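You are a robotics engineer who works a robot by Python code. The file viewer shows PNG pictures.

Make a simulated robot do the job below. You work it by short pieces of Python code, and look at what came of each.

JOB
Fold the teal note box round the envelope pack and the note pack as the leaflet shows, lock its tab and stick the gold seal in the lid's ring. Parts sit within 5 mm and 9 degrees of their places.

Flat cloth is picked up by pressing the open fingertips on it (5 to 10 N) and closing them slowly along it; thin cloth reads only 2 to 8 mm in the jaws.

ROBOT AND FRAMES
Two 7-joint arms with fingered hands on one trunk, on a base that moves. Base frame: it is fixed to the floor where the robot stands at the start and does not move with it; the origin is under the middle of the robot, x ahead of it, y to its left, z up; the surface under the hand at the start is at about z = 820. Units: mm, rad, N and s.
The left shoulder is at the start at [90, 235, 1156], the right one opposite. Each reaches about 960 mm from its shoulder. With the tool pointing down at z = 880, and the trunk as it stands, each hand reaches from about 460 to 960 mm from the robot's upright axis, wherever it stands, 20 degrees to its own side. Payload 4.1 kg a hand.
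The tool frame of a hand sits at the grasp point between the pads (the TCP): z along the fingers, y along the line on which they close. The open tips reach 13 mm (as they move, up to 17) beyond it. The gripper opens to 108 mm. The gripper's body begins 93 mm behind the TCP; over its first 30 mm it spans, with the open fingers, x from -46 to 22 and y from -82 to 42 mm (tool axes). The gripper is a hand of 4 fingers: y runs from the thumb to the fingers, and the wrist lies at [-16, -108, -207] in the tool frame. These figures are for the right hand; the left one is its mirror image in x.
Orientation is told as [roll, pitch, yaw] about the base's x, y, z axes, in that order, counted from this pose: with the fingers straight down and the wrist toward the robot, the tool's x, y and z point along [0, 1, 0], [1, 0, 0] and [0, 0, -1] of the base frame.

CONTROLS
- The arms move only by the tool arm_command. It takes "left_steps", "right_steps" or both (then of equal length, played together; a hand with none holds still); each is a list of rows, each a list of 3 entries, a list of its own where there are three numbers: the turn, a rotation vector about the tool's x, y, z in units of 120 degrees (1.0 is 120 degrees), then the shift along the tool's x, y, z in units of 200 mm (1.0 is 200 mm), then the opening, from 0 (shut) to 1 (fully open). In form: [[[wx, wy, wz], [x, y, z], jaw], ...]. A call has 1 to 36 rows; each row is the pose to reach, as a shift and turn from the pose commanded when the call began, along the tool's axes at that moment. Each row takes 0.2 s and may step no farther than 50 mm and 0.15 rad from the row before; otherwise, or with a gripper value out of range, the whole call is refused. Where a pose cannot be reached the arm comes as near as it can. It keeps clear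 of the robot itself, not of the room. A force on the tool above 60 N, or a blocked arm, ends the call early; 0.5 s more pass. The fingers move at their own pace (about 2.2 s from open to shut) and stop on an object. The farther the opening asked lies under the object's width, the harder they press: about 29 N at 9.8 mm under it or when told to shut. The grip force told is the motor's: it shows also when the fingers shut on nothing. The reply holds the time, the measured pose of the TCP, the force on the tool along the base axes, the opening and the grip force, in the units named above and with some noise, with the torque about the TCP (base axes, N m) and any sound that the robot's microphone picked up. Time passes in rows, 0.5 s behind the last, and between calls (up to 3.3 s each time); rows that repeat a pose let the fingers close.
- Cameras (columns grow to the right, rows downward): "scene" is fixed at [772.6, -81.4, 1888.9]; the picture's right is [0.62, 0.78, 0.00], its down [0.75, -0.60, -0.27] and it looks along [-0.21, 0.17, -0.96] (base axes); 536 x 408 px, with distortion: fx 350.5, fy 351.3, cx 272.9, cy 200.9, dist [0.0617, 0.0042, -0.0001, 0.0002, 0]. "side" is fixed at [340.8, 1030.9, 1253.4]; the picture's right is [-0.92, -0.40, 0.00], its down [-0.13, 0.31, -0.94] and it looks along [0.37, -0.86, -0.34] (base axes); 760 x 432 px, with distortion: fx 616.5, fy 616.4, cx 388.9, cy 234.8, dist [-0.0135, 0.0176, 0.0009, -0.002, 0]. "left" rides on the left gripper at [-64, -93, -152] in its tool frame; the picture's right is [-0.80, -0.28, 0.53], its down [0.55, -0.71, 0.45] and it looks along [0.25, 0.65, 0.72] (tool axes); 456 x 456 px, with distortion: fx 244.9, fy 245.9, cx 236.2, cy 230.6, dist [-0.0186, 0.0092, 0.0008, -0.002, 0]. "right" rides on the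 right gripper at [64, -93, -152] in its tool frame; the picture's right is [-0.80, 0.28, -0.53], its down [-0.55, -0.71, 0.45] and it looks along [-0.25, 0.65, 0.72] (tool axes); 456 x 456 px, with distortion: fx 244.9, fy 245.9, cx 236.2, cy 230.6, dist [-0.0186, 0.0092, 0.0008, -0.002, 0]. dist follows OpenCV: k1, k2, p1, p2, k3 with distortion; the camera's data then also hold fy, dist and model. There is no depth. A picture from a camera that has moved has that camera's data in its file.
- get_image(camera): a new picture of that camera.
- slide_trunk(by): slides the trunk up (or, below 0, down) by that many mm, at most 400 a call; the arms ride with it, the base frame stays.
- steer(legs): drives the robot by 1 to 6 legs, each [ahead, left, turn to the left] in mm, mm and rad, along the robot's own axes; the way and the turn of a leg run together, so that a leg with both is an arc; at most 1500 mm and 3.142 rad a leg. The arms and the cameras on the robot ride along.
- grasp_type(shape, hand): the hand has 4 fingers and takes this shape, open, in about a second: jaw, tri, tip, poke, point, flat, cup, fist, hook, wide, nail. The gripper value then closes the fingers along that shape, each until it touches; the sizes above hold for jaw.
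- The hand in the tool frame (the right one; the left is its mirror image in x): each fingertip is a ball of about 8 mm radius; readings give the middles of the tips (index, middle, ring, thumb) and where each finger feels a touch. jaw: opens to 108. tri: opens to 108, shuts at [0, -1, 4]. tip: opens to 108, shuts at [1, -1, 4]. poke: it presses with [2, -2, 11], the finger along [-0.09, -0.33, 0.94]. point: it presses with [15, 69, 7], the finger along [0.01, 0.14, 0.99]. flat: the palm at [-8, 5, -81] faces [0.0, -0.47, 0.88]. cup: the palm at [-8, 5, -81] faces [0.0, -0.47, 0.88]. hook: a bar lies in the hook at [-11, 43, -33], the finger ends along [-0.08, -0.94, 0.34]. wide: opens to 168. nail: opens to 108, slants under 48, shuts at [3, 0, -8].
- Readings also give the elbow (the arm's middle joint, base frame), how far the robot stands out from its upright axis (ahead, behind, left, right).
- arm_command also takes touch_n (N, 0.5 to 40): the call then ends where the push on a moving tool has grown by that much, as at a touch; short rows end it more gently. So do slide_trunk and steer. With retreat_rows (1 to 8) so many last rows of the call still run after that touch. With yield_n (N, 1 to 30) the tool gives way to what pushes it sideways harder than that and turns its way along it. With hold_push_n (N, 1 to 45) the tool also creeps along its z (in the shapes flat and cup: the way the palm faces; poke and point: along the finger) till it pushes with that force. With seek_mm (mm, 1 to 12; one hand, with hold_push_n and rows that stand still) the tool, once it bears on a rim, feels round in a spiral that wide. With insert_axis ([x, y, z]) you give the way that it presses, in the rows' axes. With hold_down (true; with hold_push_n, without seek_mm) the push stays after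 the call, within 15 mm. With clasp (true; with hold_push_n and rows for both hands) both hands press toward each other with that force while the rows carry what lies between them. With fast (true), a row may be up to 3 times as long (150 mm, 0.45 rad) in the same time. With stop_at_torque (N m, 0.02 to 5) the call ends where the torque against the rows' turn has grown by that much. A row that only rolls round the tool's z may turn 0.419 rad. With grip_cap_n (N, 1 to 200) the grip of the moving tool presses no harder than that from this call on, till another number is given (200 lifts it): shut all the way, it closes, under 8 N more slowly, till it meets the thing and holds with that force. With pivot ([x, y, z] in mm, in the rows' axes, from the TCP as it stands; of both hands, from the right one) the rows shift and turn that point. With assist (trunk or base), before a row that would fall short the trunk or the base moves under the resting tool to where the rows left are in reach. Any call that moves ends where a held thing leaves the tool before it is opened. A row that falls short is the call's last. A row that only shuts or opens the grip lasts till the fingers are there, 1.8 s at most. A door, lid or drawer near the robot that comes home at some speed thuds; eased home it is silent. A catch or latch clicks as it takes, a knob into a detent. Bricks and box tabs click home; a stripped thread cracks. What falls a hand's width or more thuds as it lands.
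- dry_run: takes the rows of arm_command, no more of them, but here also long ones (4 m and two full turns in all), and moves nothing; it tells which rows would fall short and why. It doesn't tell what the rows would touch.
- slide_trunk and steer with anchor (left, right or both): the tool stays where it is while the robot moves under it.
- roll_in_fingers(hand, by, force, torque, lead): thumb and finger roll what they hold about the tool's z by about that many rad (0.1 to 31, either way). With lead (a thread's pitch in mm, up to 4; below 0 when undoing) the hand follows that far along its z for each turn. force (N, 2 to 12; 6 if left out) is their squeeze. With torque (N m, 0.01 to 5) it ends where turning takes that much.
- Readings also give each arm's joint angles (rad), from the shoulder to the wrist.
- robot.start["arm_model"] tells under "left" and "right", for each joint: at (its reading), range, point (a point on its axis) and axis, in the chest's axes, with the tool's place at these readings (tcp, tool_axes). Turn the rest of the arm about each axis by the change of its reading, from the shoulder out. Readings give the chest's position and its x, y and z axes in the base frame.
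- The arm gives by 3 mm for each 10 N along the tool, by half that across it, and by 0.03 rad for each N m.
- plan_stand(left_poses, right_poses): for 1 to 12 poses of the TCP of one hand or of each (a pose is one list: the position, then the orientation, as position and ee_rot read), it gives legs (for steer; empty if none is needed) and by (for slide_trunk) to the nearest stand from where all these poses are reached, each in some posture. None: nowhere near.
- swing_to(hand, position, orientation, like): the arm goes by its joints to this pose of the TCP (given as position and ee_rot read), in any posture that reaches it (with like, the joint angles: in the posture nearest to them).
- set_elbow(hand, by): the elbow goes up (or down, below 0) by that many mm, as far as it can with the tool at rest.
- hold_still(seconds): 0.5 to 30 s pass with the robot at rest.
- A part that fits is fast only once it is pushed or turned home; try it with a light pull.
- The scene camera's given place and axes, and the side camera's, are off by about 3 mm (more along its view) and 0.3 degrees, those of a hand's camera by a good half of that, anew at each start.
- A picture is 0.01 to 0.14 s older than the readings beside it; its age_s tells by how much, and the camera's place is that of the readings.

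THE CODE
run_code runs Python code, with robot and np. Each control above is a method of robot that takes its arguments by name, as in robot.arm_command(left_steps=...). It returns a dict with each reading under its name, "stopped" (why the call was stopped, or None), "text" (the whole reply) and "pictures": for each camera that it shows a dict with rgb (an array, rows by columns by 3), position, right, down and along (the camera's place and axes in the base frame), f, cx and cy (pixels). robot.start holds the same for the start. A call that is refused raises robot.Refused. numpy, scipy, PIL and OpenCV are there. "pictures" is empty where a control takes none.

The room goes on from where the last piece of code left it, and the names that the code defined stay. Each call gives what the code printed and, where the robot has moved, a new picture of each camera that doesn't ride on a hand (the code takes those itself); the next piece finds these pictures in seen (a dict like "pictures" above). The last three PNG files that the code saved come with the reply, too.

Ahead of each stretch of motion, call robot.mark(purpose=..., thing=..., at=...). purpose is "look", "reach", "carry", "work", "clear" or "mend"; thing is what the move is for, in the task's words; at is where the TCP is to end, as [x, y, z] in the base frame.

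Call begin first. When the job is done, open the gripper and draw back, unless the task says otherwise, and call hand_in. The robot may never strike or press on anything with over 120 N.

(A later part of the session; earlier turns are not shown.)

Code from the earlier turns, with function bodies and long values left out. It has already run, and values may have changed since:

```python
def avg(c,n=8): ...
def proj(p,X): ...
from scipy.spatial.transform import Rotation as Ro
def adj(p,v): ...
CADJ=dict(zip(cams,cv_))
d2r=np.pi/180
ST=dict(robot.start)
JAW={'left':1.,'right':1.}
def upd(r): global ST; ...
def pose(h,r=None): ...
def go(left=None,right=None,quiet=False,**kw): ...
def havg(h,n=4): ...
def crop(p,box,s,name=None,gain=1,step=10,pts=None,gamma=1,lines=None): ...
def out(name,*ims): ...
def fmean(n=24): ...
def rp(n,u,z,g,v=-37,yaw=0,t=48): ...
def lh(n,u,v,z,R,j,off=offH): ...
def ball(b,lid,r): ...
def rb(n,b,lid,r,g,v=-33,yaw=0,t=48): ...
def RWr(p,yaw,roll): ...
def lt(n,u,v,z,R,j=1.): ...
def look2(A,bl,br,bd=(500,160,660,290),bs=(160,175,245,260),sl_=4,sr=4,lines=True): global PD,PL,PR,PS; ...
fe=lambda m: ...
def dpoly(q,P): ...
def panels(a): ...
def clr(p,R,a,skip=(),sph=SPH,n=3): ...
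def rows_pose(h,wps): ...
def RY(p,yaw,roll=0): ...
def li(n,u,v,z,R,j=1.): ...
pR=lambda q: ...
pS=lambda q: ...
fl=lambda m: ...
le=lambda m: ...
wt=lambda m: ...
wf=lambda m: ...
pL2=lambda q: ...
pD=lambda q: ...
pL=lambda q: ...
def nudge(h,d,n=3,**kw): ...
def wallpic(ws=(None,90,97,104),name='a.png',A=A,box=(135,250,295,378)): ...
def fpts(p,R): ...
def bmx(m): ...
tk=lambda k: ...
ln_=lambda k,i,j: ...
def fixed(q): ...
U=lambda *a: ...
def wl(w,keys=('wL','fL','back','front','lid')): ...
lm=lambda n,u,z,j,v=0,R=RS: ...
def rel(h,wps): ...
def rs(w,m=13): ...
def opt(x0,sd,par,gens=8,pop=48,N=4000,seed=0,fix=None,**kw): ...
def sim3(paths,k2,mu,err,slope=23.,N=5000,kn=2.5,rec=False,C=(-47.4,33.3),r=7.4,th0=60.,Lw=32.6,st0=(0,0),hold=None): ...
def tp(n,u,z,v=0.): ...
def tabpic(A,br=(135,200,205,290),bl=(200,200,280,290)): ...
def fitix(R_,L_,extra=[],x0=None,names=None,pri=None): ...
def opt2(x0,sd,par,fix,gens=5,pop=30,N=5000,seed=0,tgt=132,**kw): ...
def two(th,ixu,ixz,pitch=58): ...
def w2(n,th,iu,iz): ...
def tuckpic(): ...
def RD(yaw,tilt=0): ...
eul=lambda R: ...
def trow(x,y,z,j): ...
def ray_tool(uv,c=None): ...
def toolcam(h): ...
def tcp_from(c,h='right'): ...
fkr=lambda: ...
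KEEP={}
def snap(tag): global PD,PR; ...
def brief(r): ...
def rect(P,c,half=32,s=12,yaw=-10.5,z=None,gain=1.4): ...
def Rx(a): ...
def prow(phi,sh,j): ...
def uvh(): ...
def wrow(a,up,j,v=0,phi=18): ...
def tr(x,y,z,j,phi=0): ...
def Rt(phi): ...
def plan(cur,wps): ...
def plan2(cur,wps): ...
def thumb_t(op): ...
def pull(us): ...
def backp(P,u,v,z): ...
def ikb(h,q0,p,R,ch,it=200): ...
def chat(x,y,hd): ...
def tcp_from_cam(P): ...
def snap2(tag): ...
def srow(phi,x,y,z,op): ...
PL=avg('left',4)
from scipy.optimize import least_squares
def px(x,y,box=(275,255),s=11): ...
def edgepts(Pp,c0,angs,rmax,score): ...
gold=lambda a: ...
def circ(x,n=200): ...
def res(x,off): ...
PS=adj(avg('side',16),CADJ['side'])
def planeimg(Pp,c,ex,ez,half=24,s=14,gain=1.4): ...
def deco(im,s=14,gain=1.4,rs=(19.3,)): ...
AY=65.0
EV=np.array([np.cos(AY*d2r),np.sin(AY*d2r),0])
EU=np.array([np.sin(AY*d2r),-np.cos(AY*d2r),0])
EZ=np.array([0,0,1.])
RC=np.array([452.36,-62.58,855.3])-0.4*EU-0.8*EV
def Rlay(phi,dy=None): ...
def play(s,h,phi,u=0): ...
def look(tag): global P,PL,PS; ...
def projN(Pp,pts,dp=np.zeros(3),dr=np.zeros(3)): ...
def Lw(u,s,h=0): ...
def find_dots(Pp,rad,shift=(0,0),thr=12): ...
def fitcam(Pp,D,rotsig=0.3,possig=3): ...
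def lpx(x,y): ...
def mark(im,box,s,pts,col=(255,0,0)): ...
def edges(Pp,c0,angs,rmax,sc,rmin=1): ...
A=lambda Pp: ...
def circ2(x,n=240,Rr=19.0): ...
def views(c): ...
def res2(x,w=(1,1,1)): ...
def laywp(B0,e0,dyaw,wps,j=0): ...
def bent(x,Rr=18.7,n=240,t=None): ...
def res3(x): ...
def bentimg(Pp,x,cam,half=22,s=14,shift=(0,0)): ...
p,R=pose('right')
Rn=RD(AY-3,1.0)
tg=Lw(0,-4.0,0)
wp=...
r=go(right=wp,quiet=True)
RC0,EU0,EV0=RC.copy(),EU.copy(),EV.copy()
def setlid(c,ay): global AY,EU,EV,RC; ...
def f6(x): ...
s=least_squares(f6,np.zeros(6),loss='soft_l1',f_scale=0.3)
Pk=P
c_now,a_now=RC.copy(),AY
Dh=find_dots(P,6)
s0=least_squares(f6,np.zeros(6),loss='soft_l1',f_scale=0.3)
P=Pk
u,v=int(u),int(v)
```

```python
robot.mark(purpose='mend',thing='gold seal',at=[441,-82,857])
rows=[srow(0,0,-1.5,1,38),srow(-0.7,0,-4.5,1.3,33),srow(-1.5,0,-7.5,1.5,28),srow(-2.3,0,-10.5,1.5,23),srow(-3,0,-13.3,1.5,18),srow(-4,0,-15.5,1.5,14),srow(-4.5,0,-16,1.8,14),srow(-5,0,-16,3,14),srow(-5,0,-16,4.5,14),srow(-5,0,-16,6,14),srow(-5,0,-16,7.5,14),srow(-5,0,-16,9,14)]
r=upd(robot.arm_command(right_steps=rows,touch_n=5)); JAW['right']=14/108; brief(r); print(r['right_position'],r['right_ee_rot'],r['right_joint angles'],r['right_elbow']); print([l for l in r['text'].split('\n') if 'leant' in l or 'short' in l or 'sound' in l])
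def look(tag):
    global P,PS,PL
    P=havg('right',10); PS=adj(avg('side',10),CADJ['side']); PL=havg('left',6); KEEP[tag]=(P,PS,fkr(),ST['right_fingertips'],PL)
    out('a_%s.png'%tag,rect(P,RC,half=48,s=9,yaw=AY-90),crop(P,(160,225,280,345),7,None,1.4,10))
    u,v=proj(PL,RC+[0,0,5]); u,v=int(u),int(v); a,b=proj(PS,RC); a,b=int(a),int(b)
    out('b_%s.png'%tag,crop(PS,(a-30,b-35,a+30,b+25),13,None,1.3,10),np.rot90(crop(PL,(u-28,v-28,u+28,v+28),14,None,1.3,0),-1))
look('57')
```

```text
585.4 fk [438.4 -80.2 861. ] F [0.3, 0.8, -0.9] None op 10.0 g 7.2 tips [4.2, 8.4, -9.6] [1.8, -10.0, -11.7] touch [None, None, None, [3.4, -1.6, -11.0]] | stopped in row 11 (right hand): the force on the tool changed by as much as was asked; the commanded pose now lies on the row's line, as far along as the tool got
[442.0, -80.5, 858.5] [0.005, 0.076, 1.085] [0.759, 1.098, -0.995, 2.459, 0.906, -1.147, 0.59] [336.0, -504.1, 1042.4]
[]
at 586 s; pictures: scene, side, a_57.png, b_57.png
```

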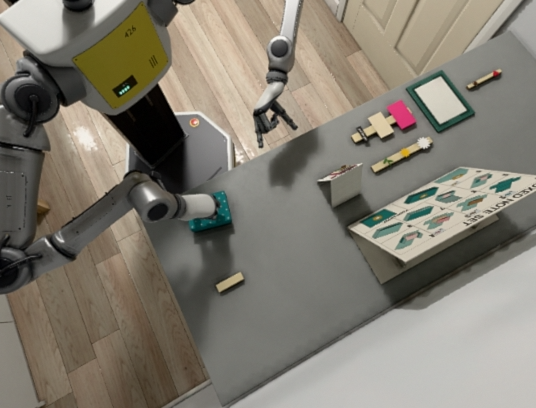

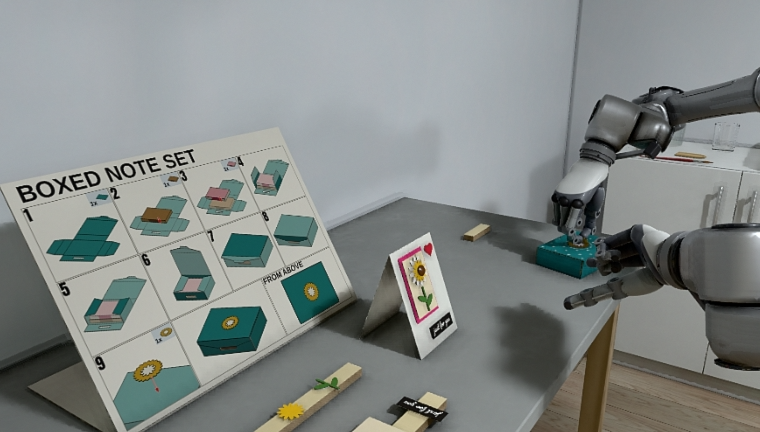

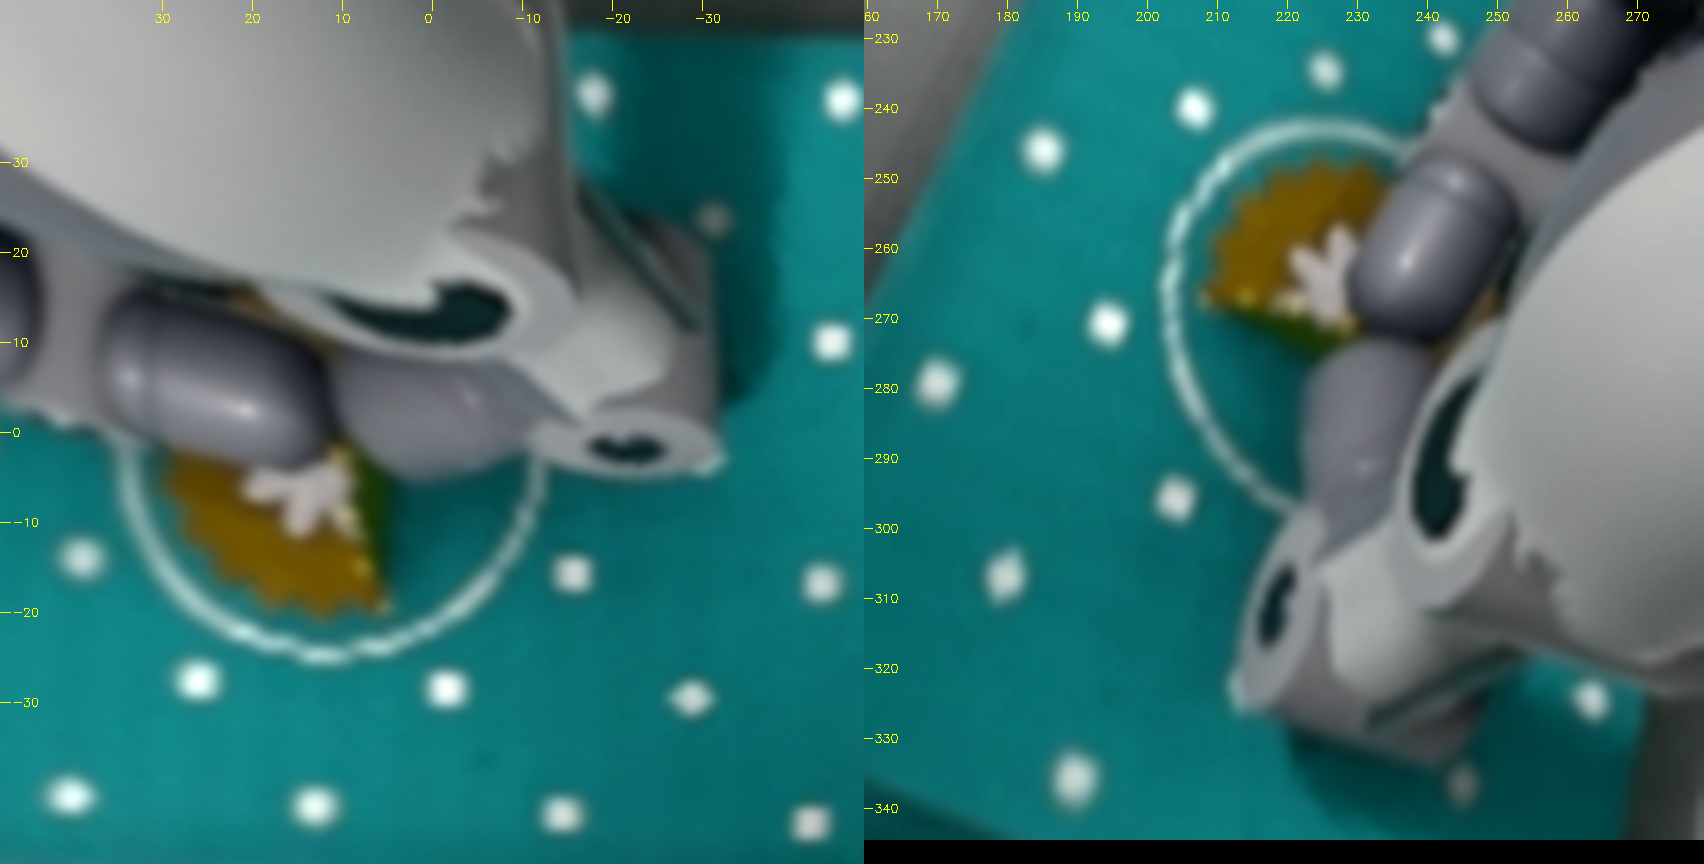

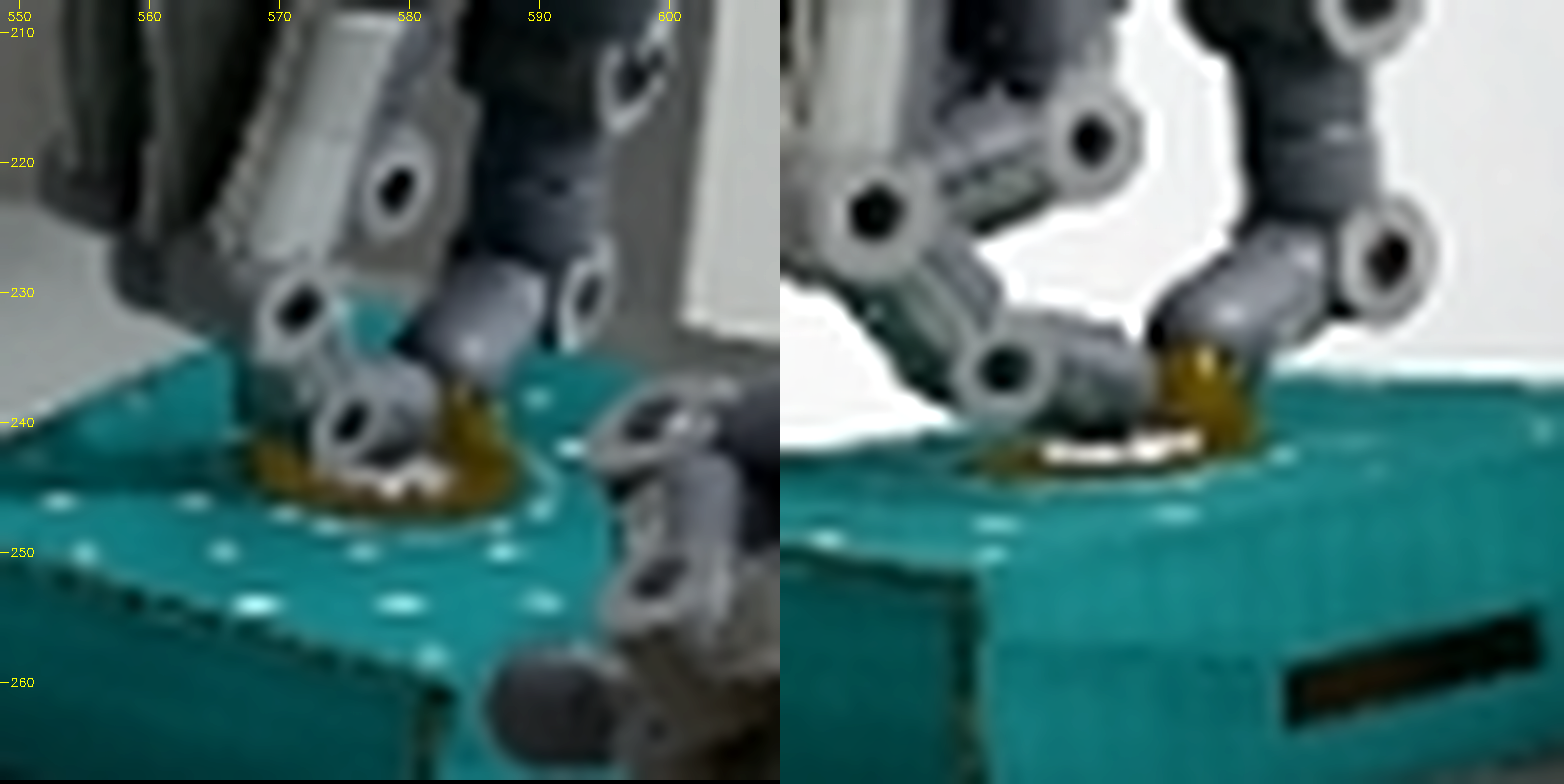

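```python
setlid(RC+11*EV-1.5*EU,67.2)
robot.mark(purpose='work',thing='gold seal',at=[442,-80.5,855.5])
r=upd(robot.arm_command(right_steps=[srow(0,0,0,0,14)]*9,hold_push_n=6,grip_cap_n=3)); JAW['right']=14/108; brief(r); print(r['right_position'],r['right_ee_rot'],r['right_torque']); print([l for l in r['text'].split('\n') if 'leant' in l or 'short' in l or 'sound' in l])
look('58')
```

```text
588.0 fk [438.4 -79.5 861.4] F [-1.2, -0.4, 7.6] [-0.45, -0.1, 6.19] op 11.5 g 0.1 tips [1.9, 13.8, -6.8] [0.6, -14.7, -8.0] touch [[5.8, 11.0, 0.9], None, None, [2.6, -6.9, -10.5]] | None
[441.7, -80.7, 858.4] [0.003, 0.072, 1.084] [0.06, -0.02, -0.01]
[]
at 588 s; pictures: scene, side, a_58.png, b_58.png
```

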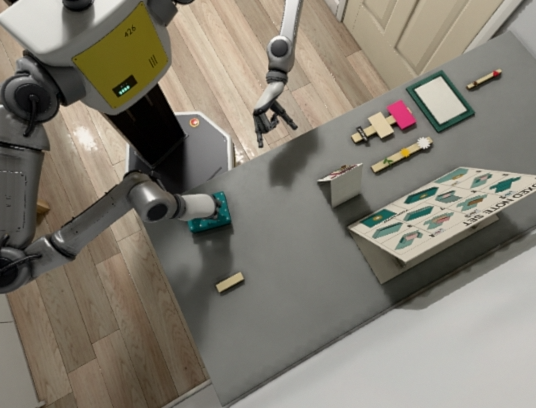

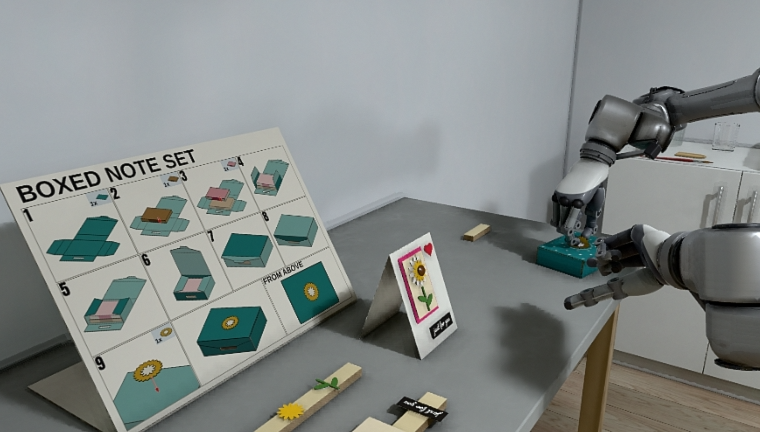

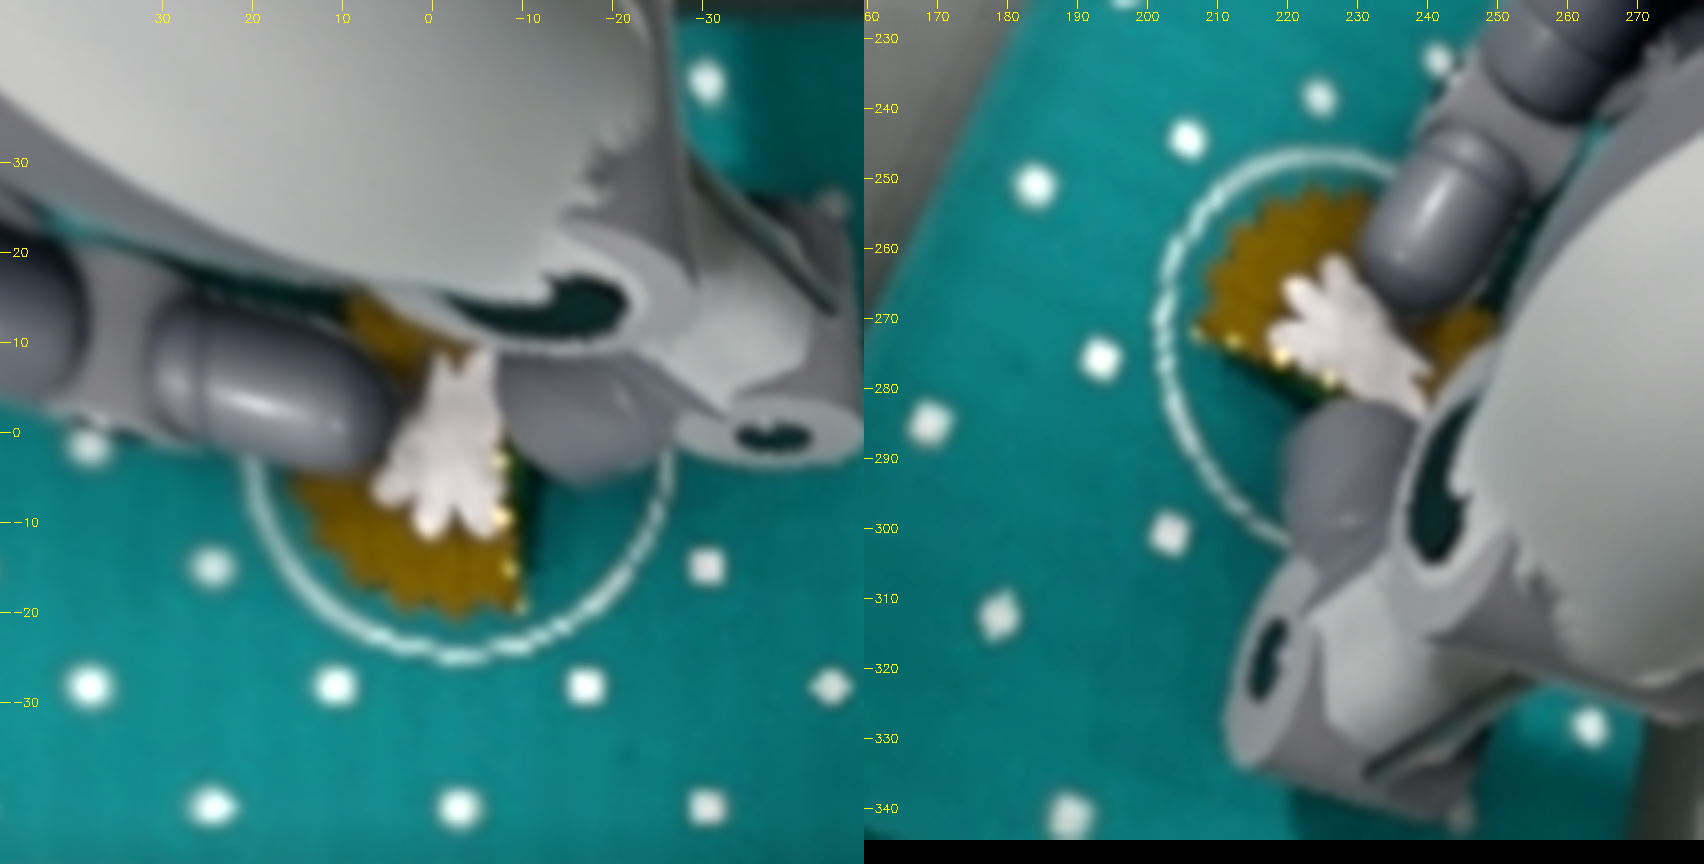

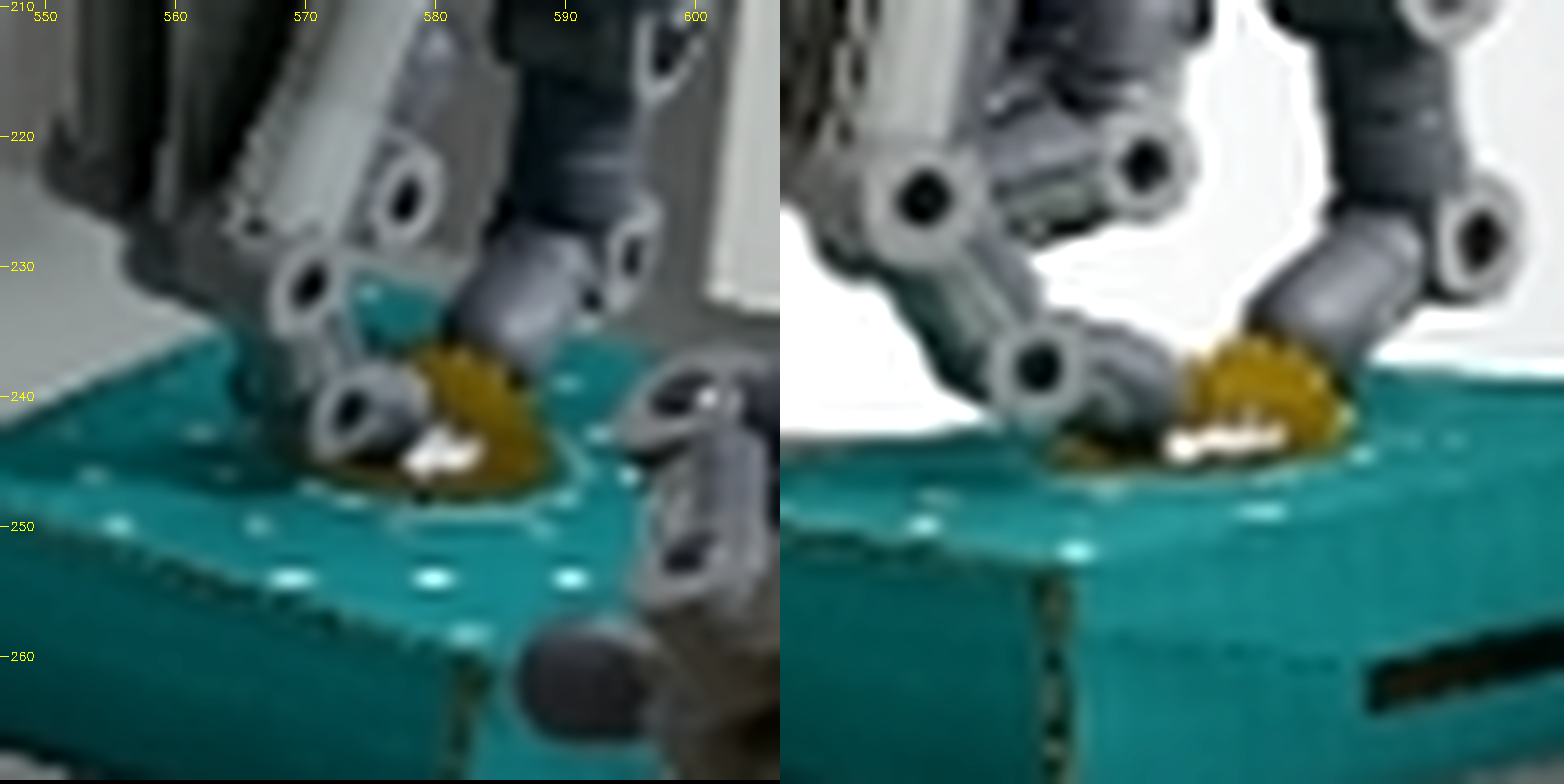

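```python
robot.mark(purpose='work',thing='gold seal',at=[437.5,-90,858])
ops=[17,20,23,26,29,32,35,35,35]
rows=[srow(0,0,-0.53*(min(o+1.5,35)-14),0.04*(o-14),o) for o in ops]
rows=[srow(0,0,-0.53*(min(o+1.5,35)-14),0,o) for o in ops]
r=upd(robot.arm_command(right_steps=rows,hold_push_n=6)); JAW['right']=35/108; brief(r); print(r['right_position'],r['right_ee_rot'],r['right_torque']); print([l for l in r['text'].split('\n') if 'leant' in l or 'short' in l or 'sound' in l])
look('59')
```

```text
590.3 fk [432.3 -88.1 862.8] F [-0.2, 0.6, 7.4] [-1.31, -0.78, 6.7] op 37.0 g 0.1 tips [0.2, 28.0, -6.5] [-1.0, -25.7, -8.9] touch [[4.5, 26.3, 2.0], None, None, None] | None
[436.7, -90.0, 860.0] [0.004, 0.066, 1.086] [0.19, -0.09, 0.0]
[]
at 590 s; pictures: scene, side, a_59.png, b_59.png
```

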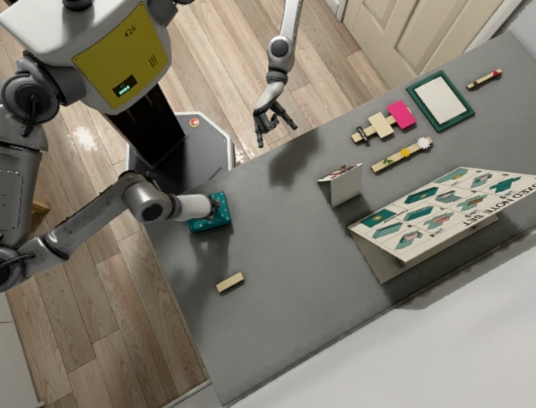

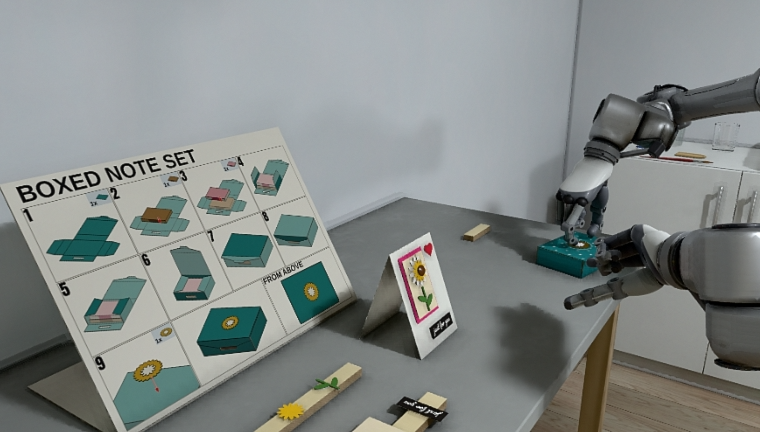

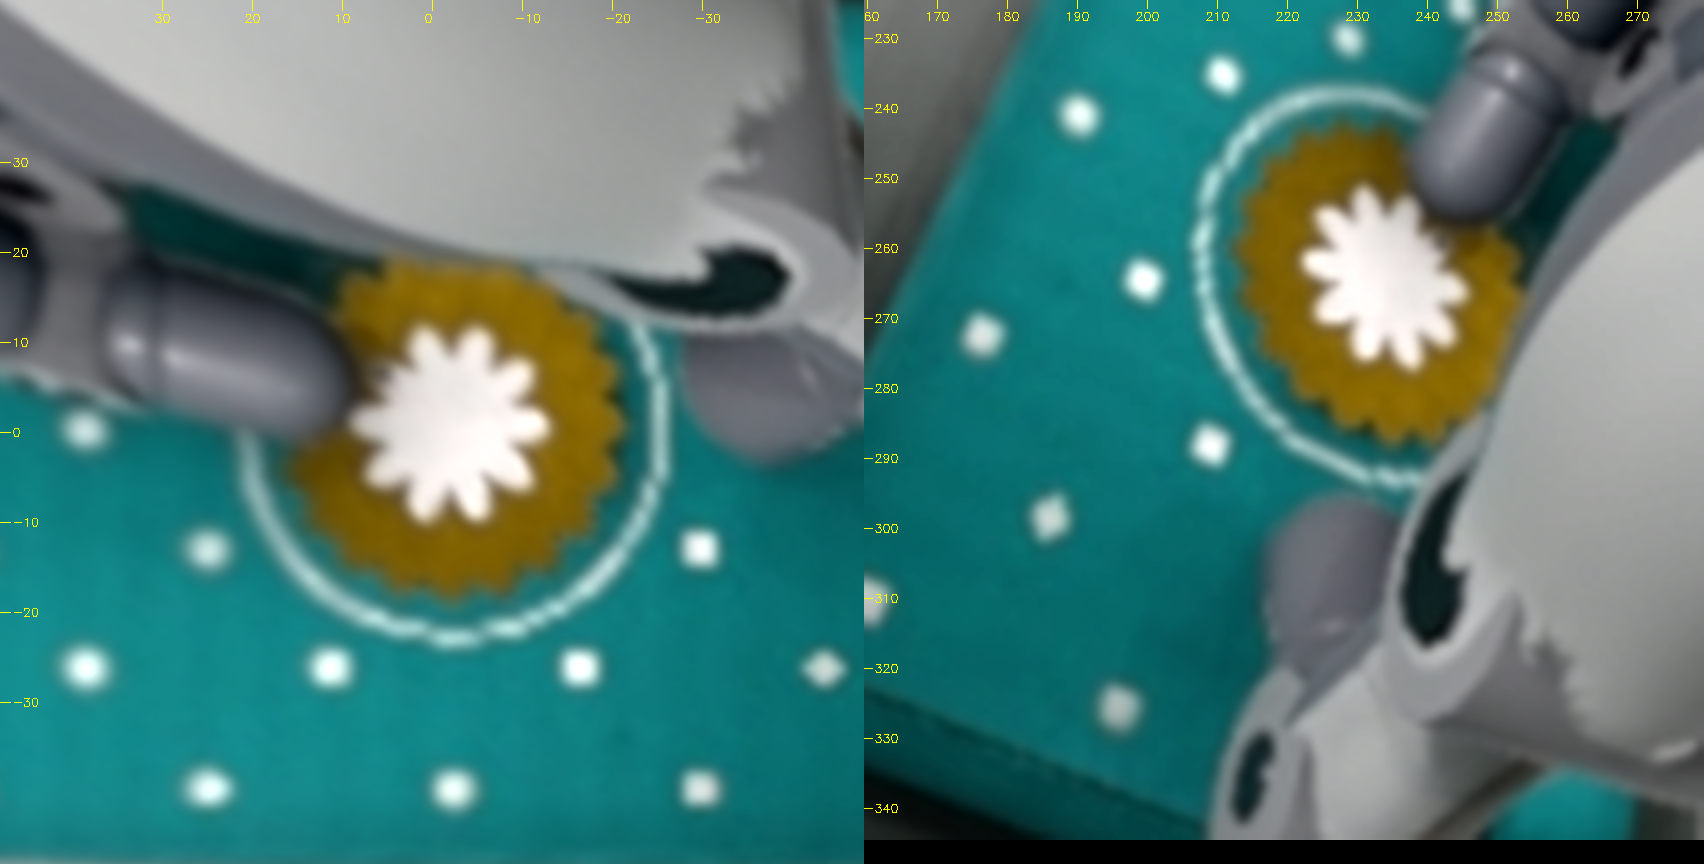

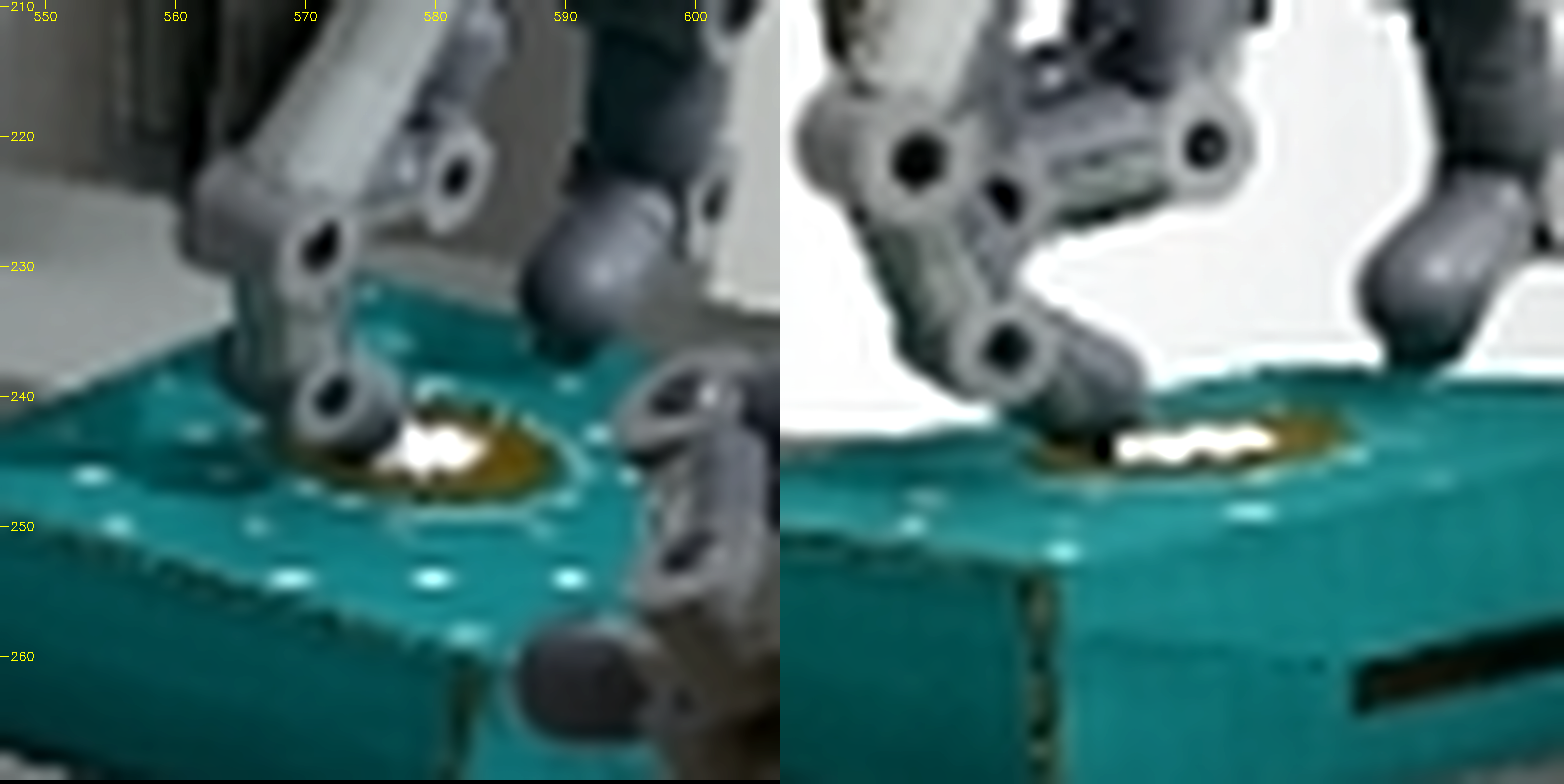

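```python
setlid(RC+0.7*EU-2.3*EV,67.0)
p,R=pose('right'); c0=p+R@np.array([4.0,26.0,2.0])-RC; c0=np.array([c0@EU,c0@EV]); print('contact',c0.round(1))
def hops(c0,spots,hold=2):
    p,R=pose('right'); rows=[]; cur=np.array(c0,float); j=JAW['right']
    def row(c,h): return [[0,0,0],(R.T@((c[0]-c0[0])*EU+(c[1]-c0[1])*EV+h*EZ)/200).tolist(),j]
    for sp in spots:
        sp=np.array(sp,float)
        rows+=[row(cur,7),row((cur+sp)/2,8),row(sp,6),row(sp,1.5)]+[row(sp,0)]*hold; cur=sp
    return rows
robot.mark(purpose='work',thing='gold seal',at=[float(v) for v in (p+(0-c0[0])*EU+(-13-c0[1])*EV).round(1)])
r=upd(robot.arm_command(right_steps=hops(c0,[(10,10),(13,0),(10,-10),(0,-13)],3))); brief(r); print(r['right_position'],r['right_ee_rot'],r['right_joint angles'],r['right_elbow']); print([l for l in r['text'].split('\n') if 'leant' in l or 'short' in l or 'sound' in l])
look('60')
```

```text
contact [-2.2  9.8]
596.0 fk [ 425.9 -111.3  859.9] F [0.1, 0.8, 3.6] [0.13, 0.97, 4.27] op 35.1 g 0.1 tips [0.3, 24.4, -7.8] [-1.0, -25.7, -8.9] touch [[5.8, 21.7, 1.0], None, None, None] | None
[429.2, -110.8, 858.3] [0.003, 0.07, 1.087] [0.555, 1.087, -0.766, 2.512, 0.942, -1.239, 0.469] [294.6, -522.9, 1005.0]
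[]
at 596 s; pictures: scene, side, a_60.png, b_60.png
```

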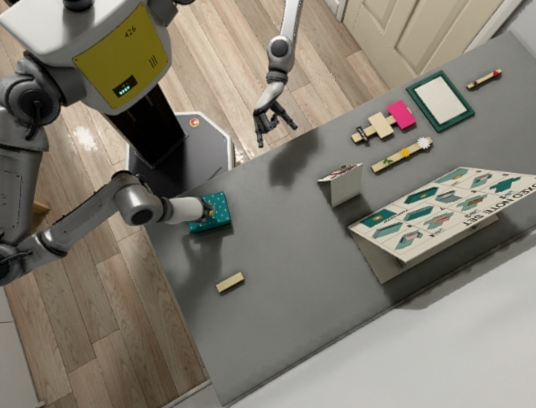

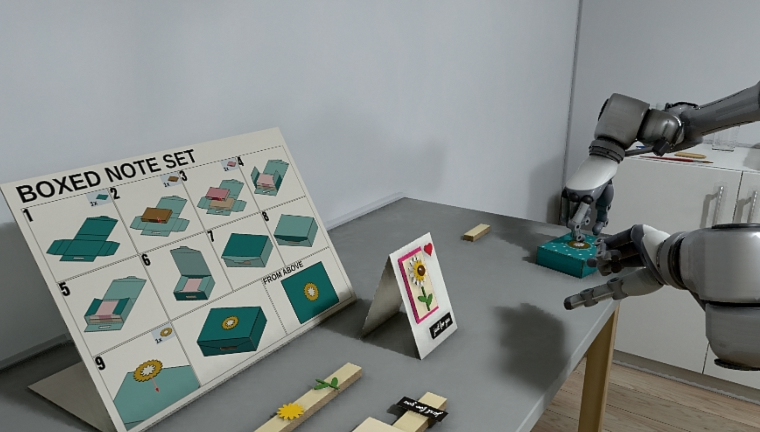

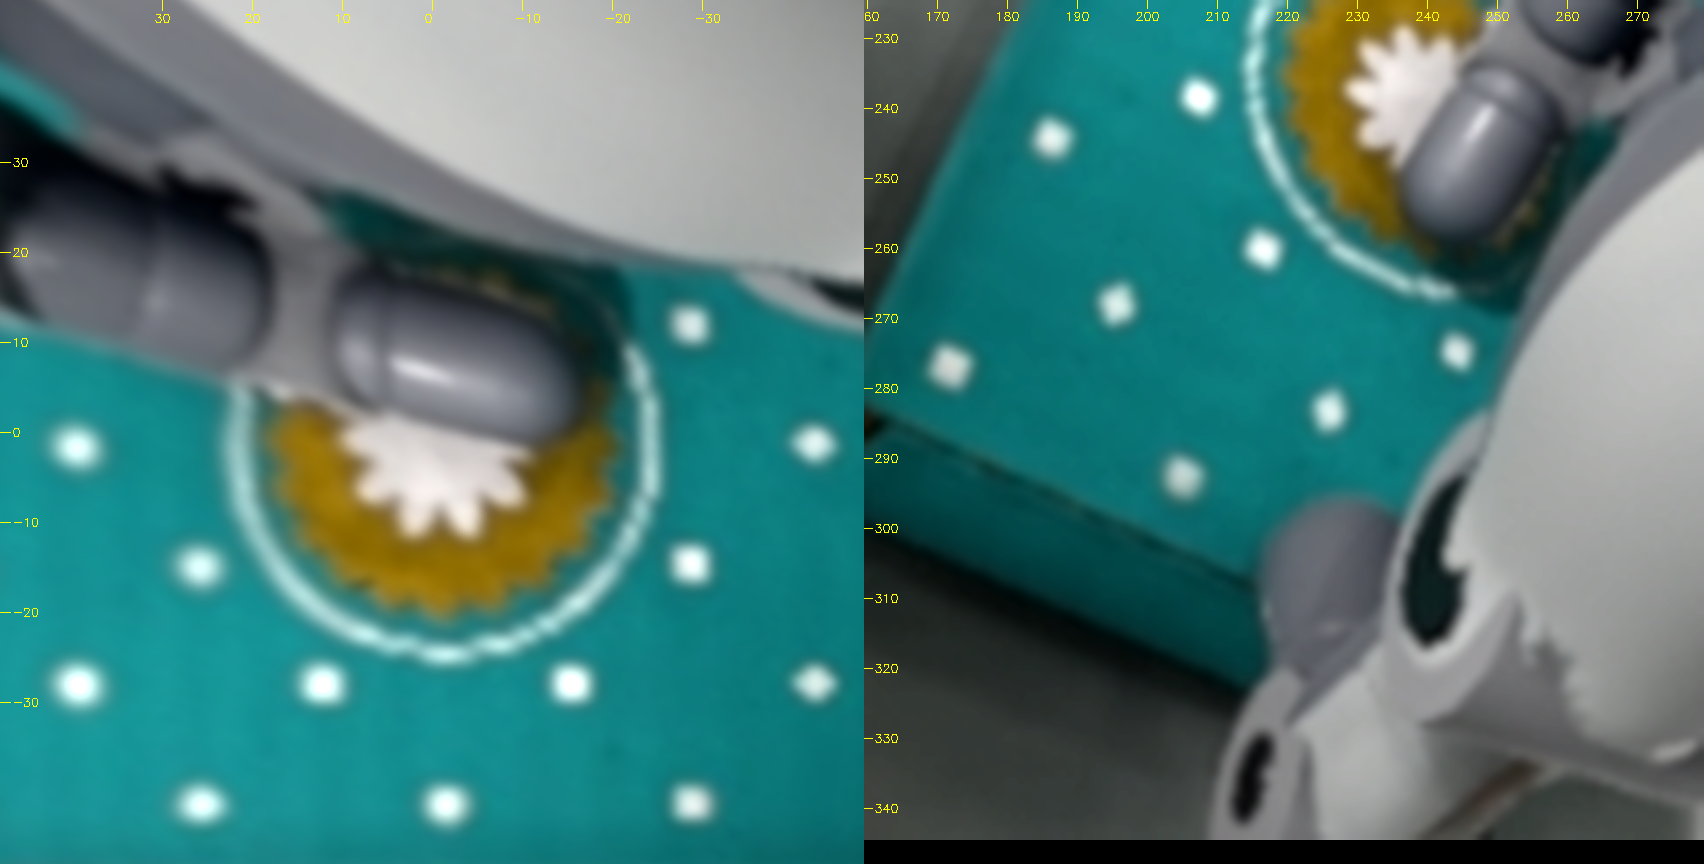

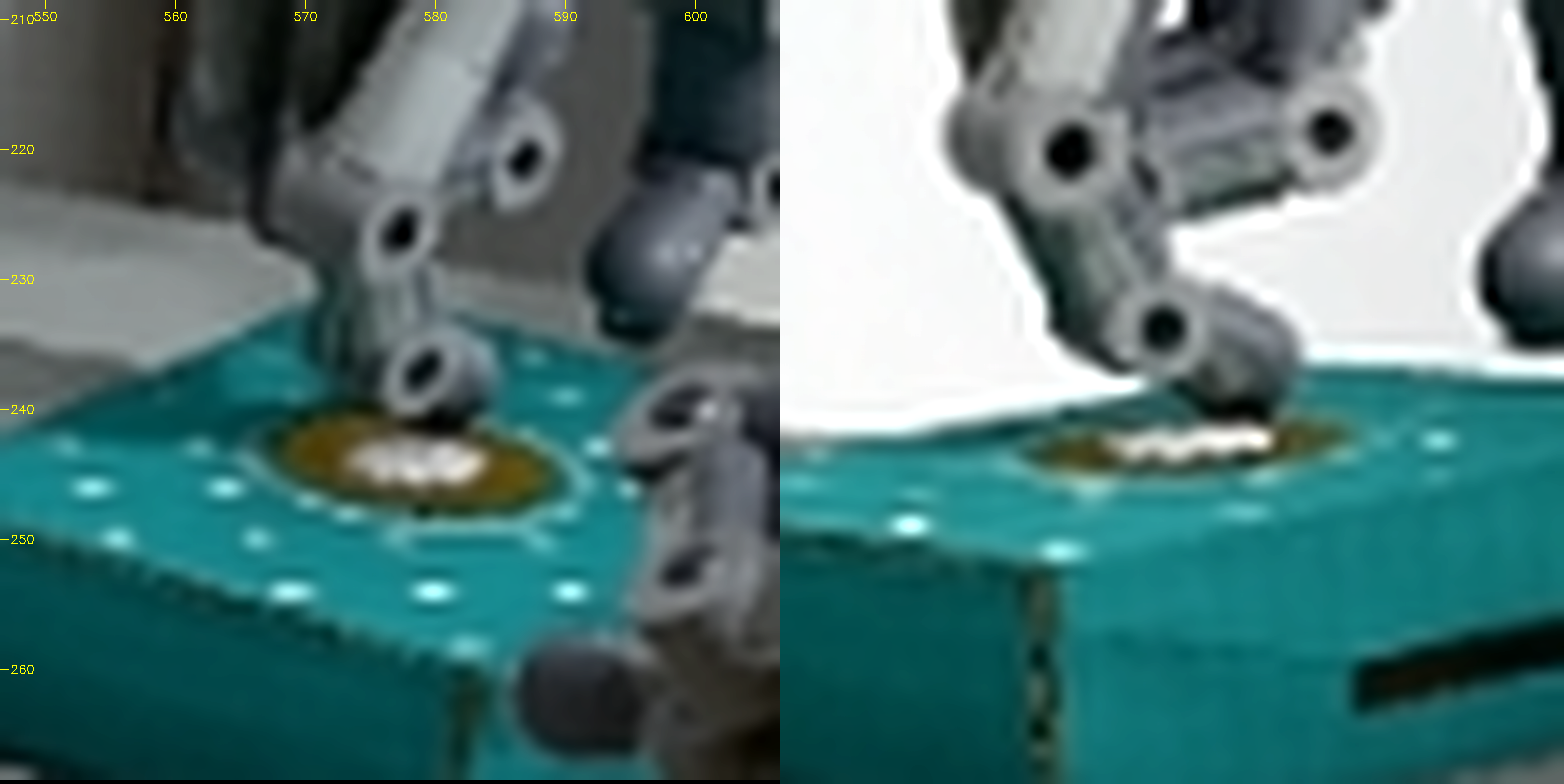

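```python
p,R=pose('right'); ct=np.array([3.5,21.7,1.0]); cw=p+R@ct; c0=np.array([-0.5,-13.3]); j=JAW['right']
def row(c,h,roll):
    Rt_=Ro.from_rotvec(EV*roll*d2r).as_matrix()@R
    q=cw+(c[0]-c0[0])*EU+(c[1]-c0[1])*EV+h*EZ-Rt_@ct
    return [(Ro.from_matrix(R.T@Rt_).as_rotvec()/(120*d2r)).tolist(),(R.T@(q-p)/200).tolist(),j]
print('wrist shift along u',((Ro.from_rotvec(EV*7*d2r).as_matrix()@R-R)@np.array([-16,-108,-207]))@EU)
D=-1.6; rows=[row(c0,D,0)]*4; cur=c0; rl=0
for sp in [(-10,-10),(-13,0),(-10,10),(0,0)]:
    sp=np.array(sp,float)
    rows+=[row(cur,6,rl*1.0 if rl else 1),row((cur+sp)/2,7,5 if not rl else rl),row(sp,5,7),row(sp,0.5,7)]+[row(sp,D,7)]*3; cur=sp; rl=7
rows+=[rows[-1]]*2
d=robot.dry_run(right_steps=rows)['text']; print(len(rows),d)
if 'every row is in reach' in d:
    robot.mark(purpose='work',thing='gold seal',at=[float(v) for v in (p+13.3*EV).round(1)])
    r=upd(robot.arm_command(right_steps=rows)); brief(r); print(r['right_position'],r['right_ee_rot'],r['right_joint angles'],r['right_elbow']); print([l for l in r['text'].split('\n') if 'leant' in l or 'short' in l or 'sound' in l])
    look('61')
```

```text
wrist shift along u 26.01353014886025
34 every row is in reach
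right fingertips at the last pose, as now bent (base frame): [[447.0, -77.0, 860.0], [450.0, -107.0, 903.0], [464.0, -119.0, 910.0], [426.0, -123.0, 865.0]]
603.1 fk [ 433.3 -100.1  859. ] F [0.7, 0.2, 6.7] [1.12, 0.16, 6.72] op 34.7 g 0.1 tips [1.8, 24.0, -7.5] [-1.0, -25.7, -8.9] touch [[4.4, 21.0, 0.3], None, None, None] | None
[436.5, -100.1, 857.5] [0.12, 0.086, 1.09] [0.595, 1.072, -0.749, 2.431, 1.1, -1.201, 0.449] [305.2, -515.2, 1009.5]
[]
at 603 s; pictures: scene, side, a_61.png, b_61.png
```

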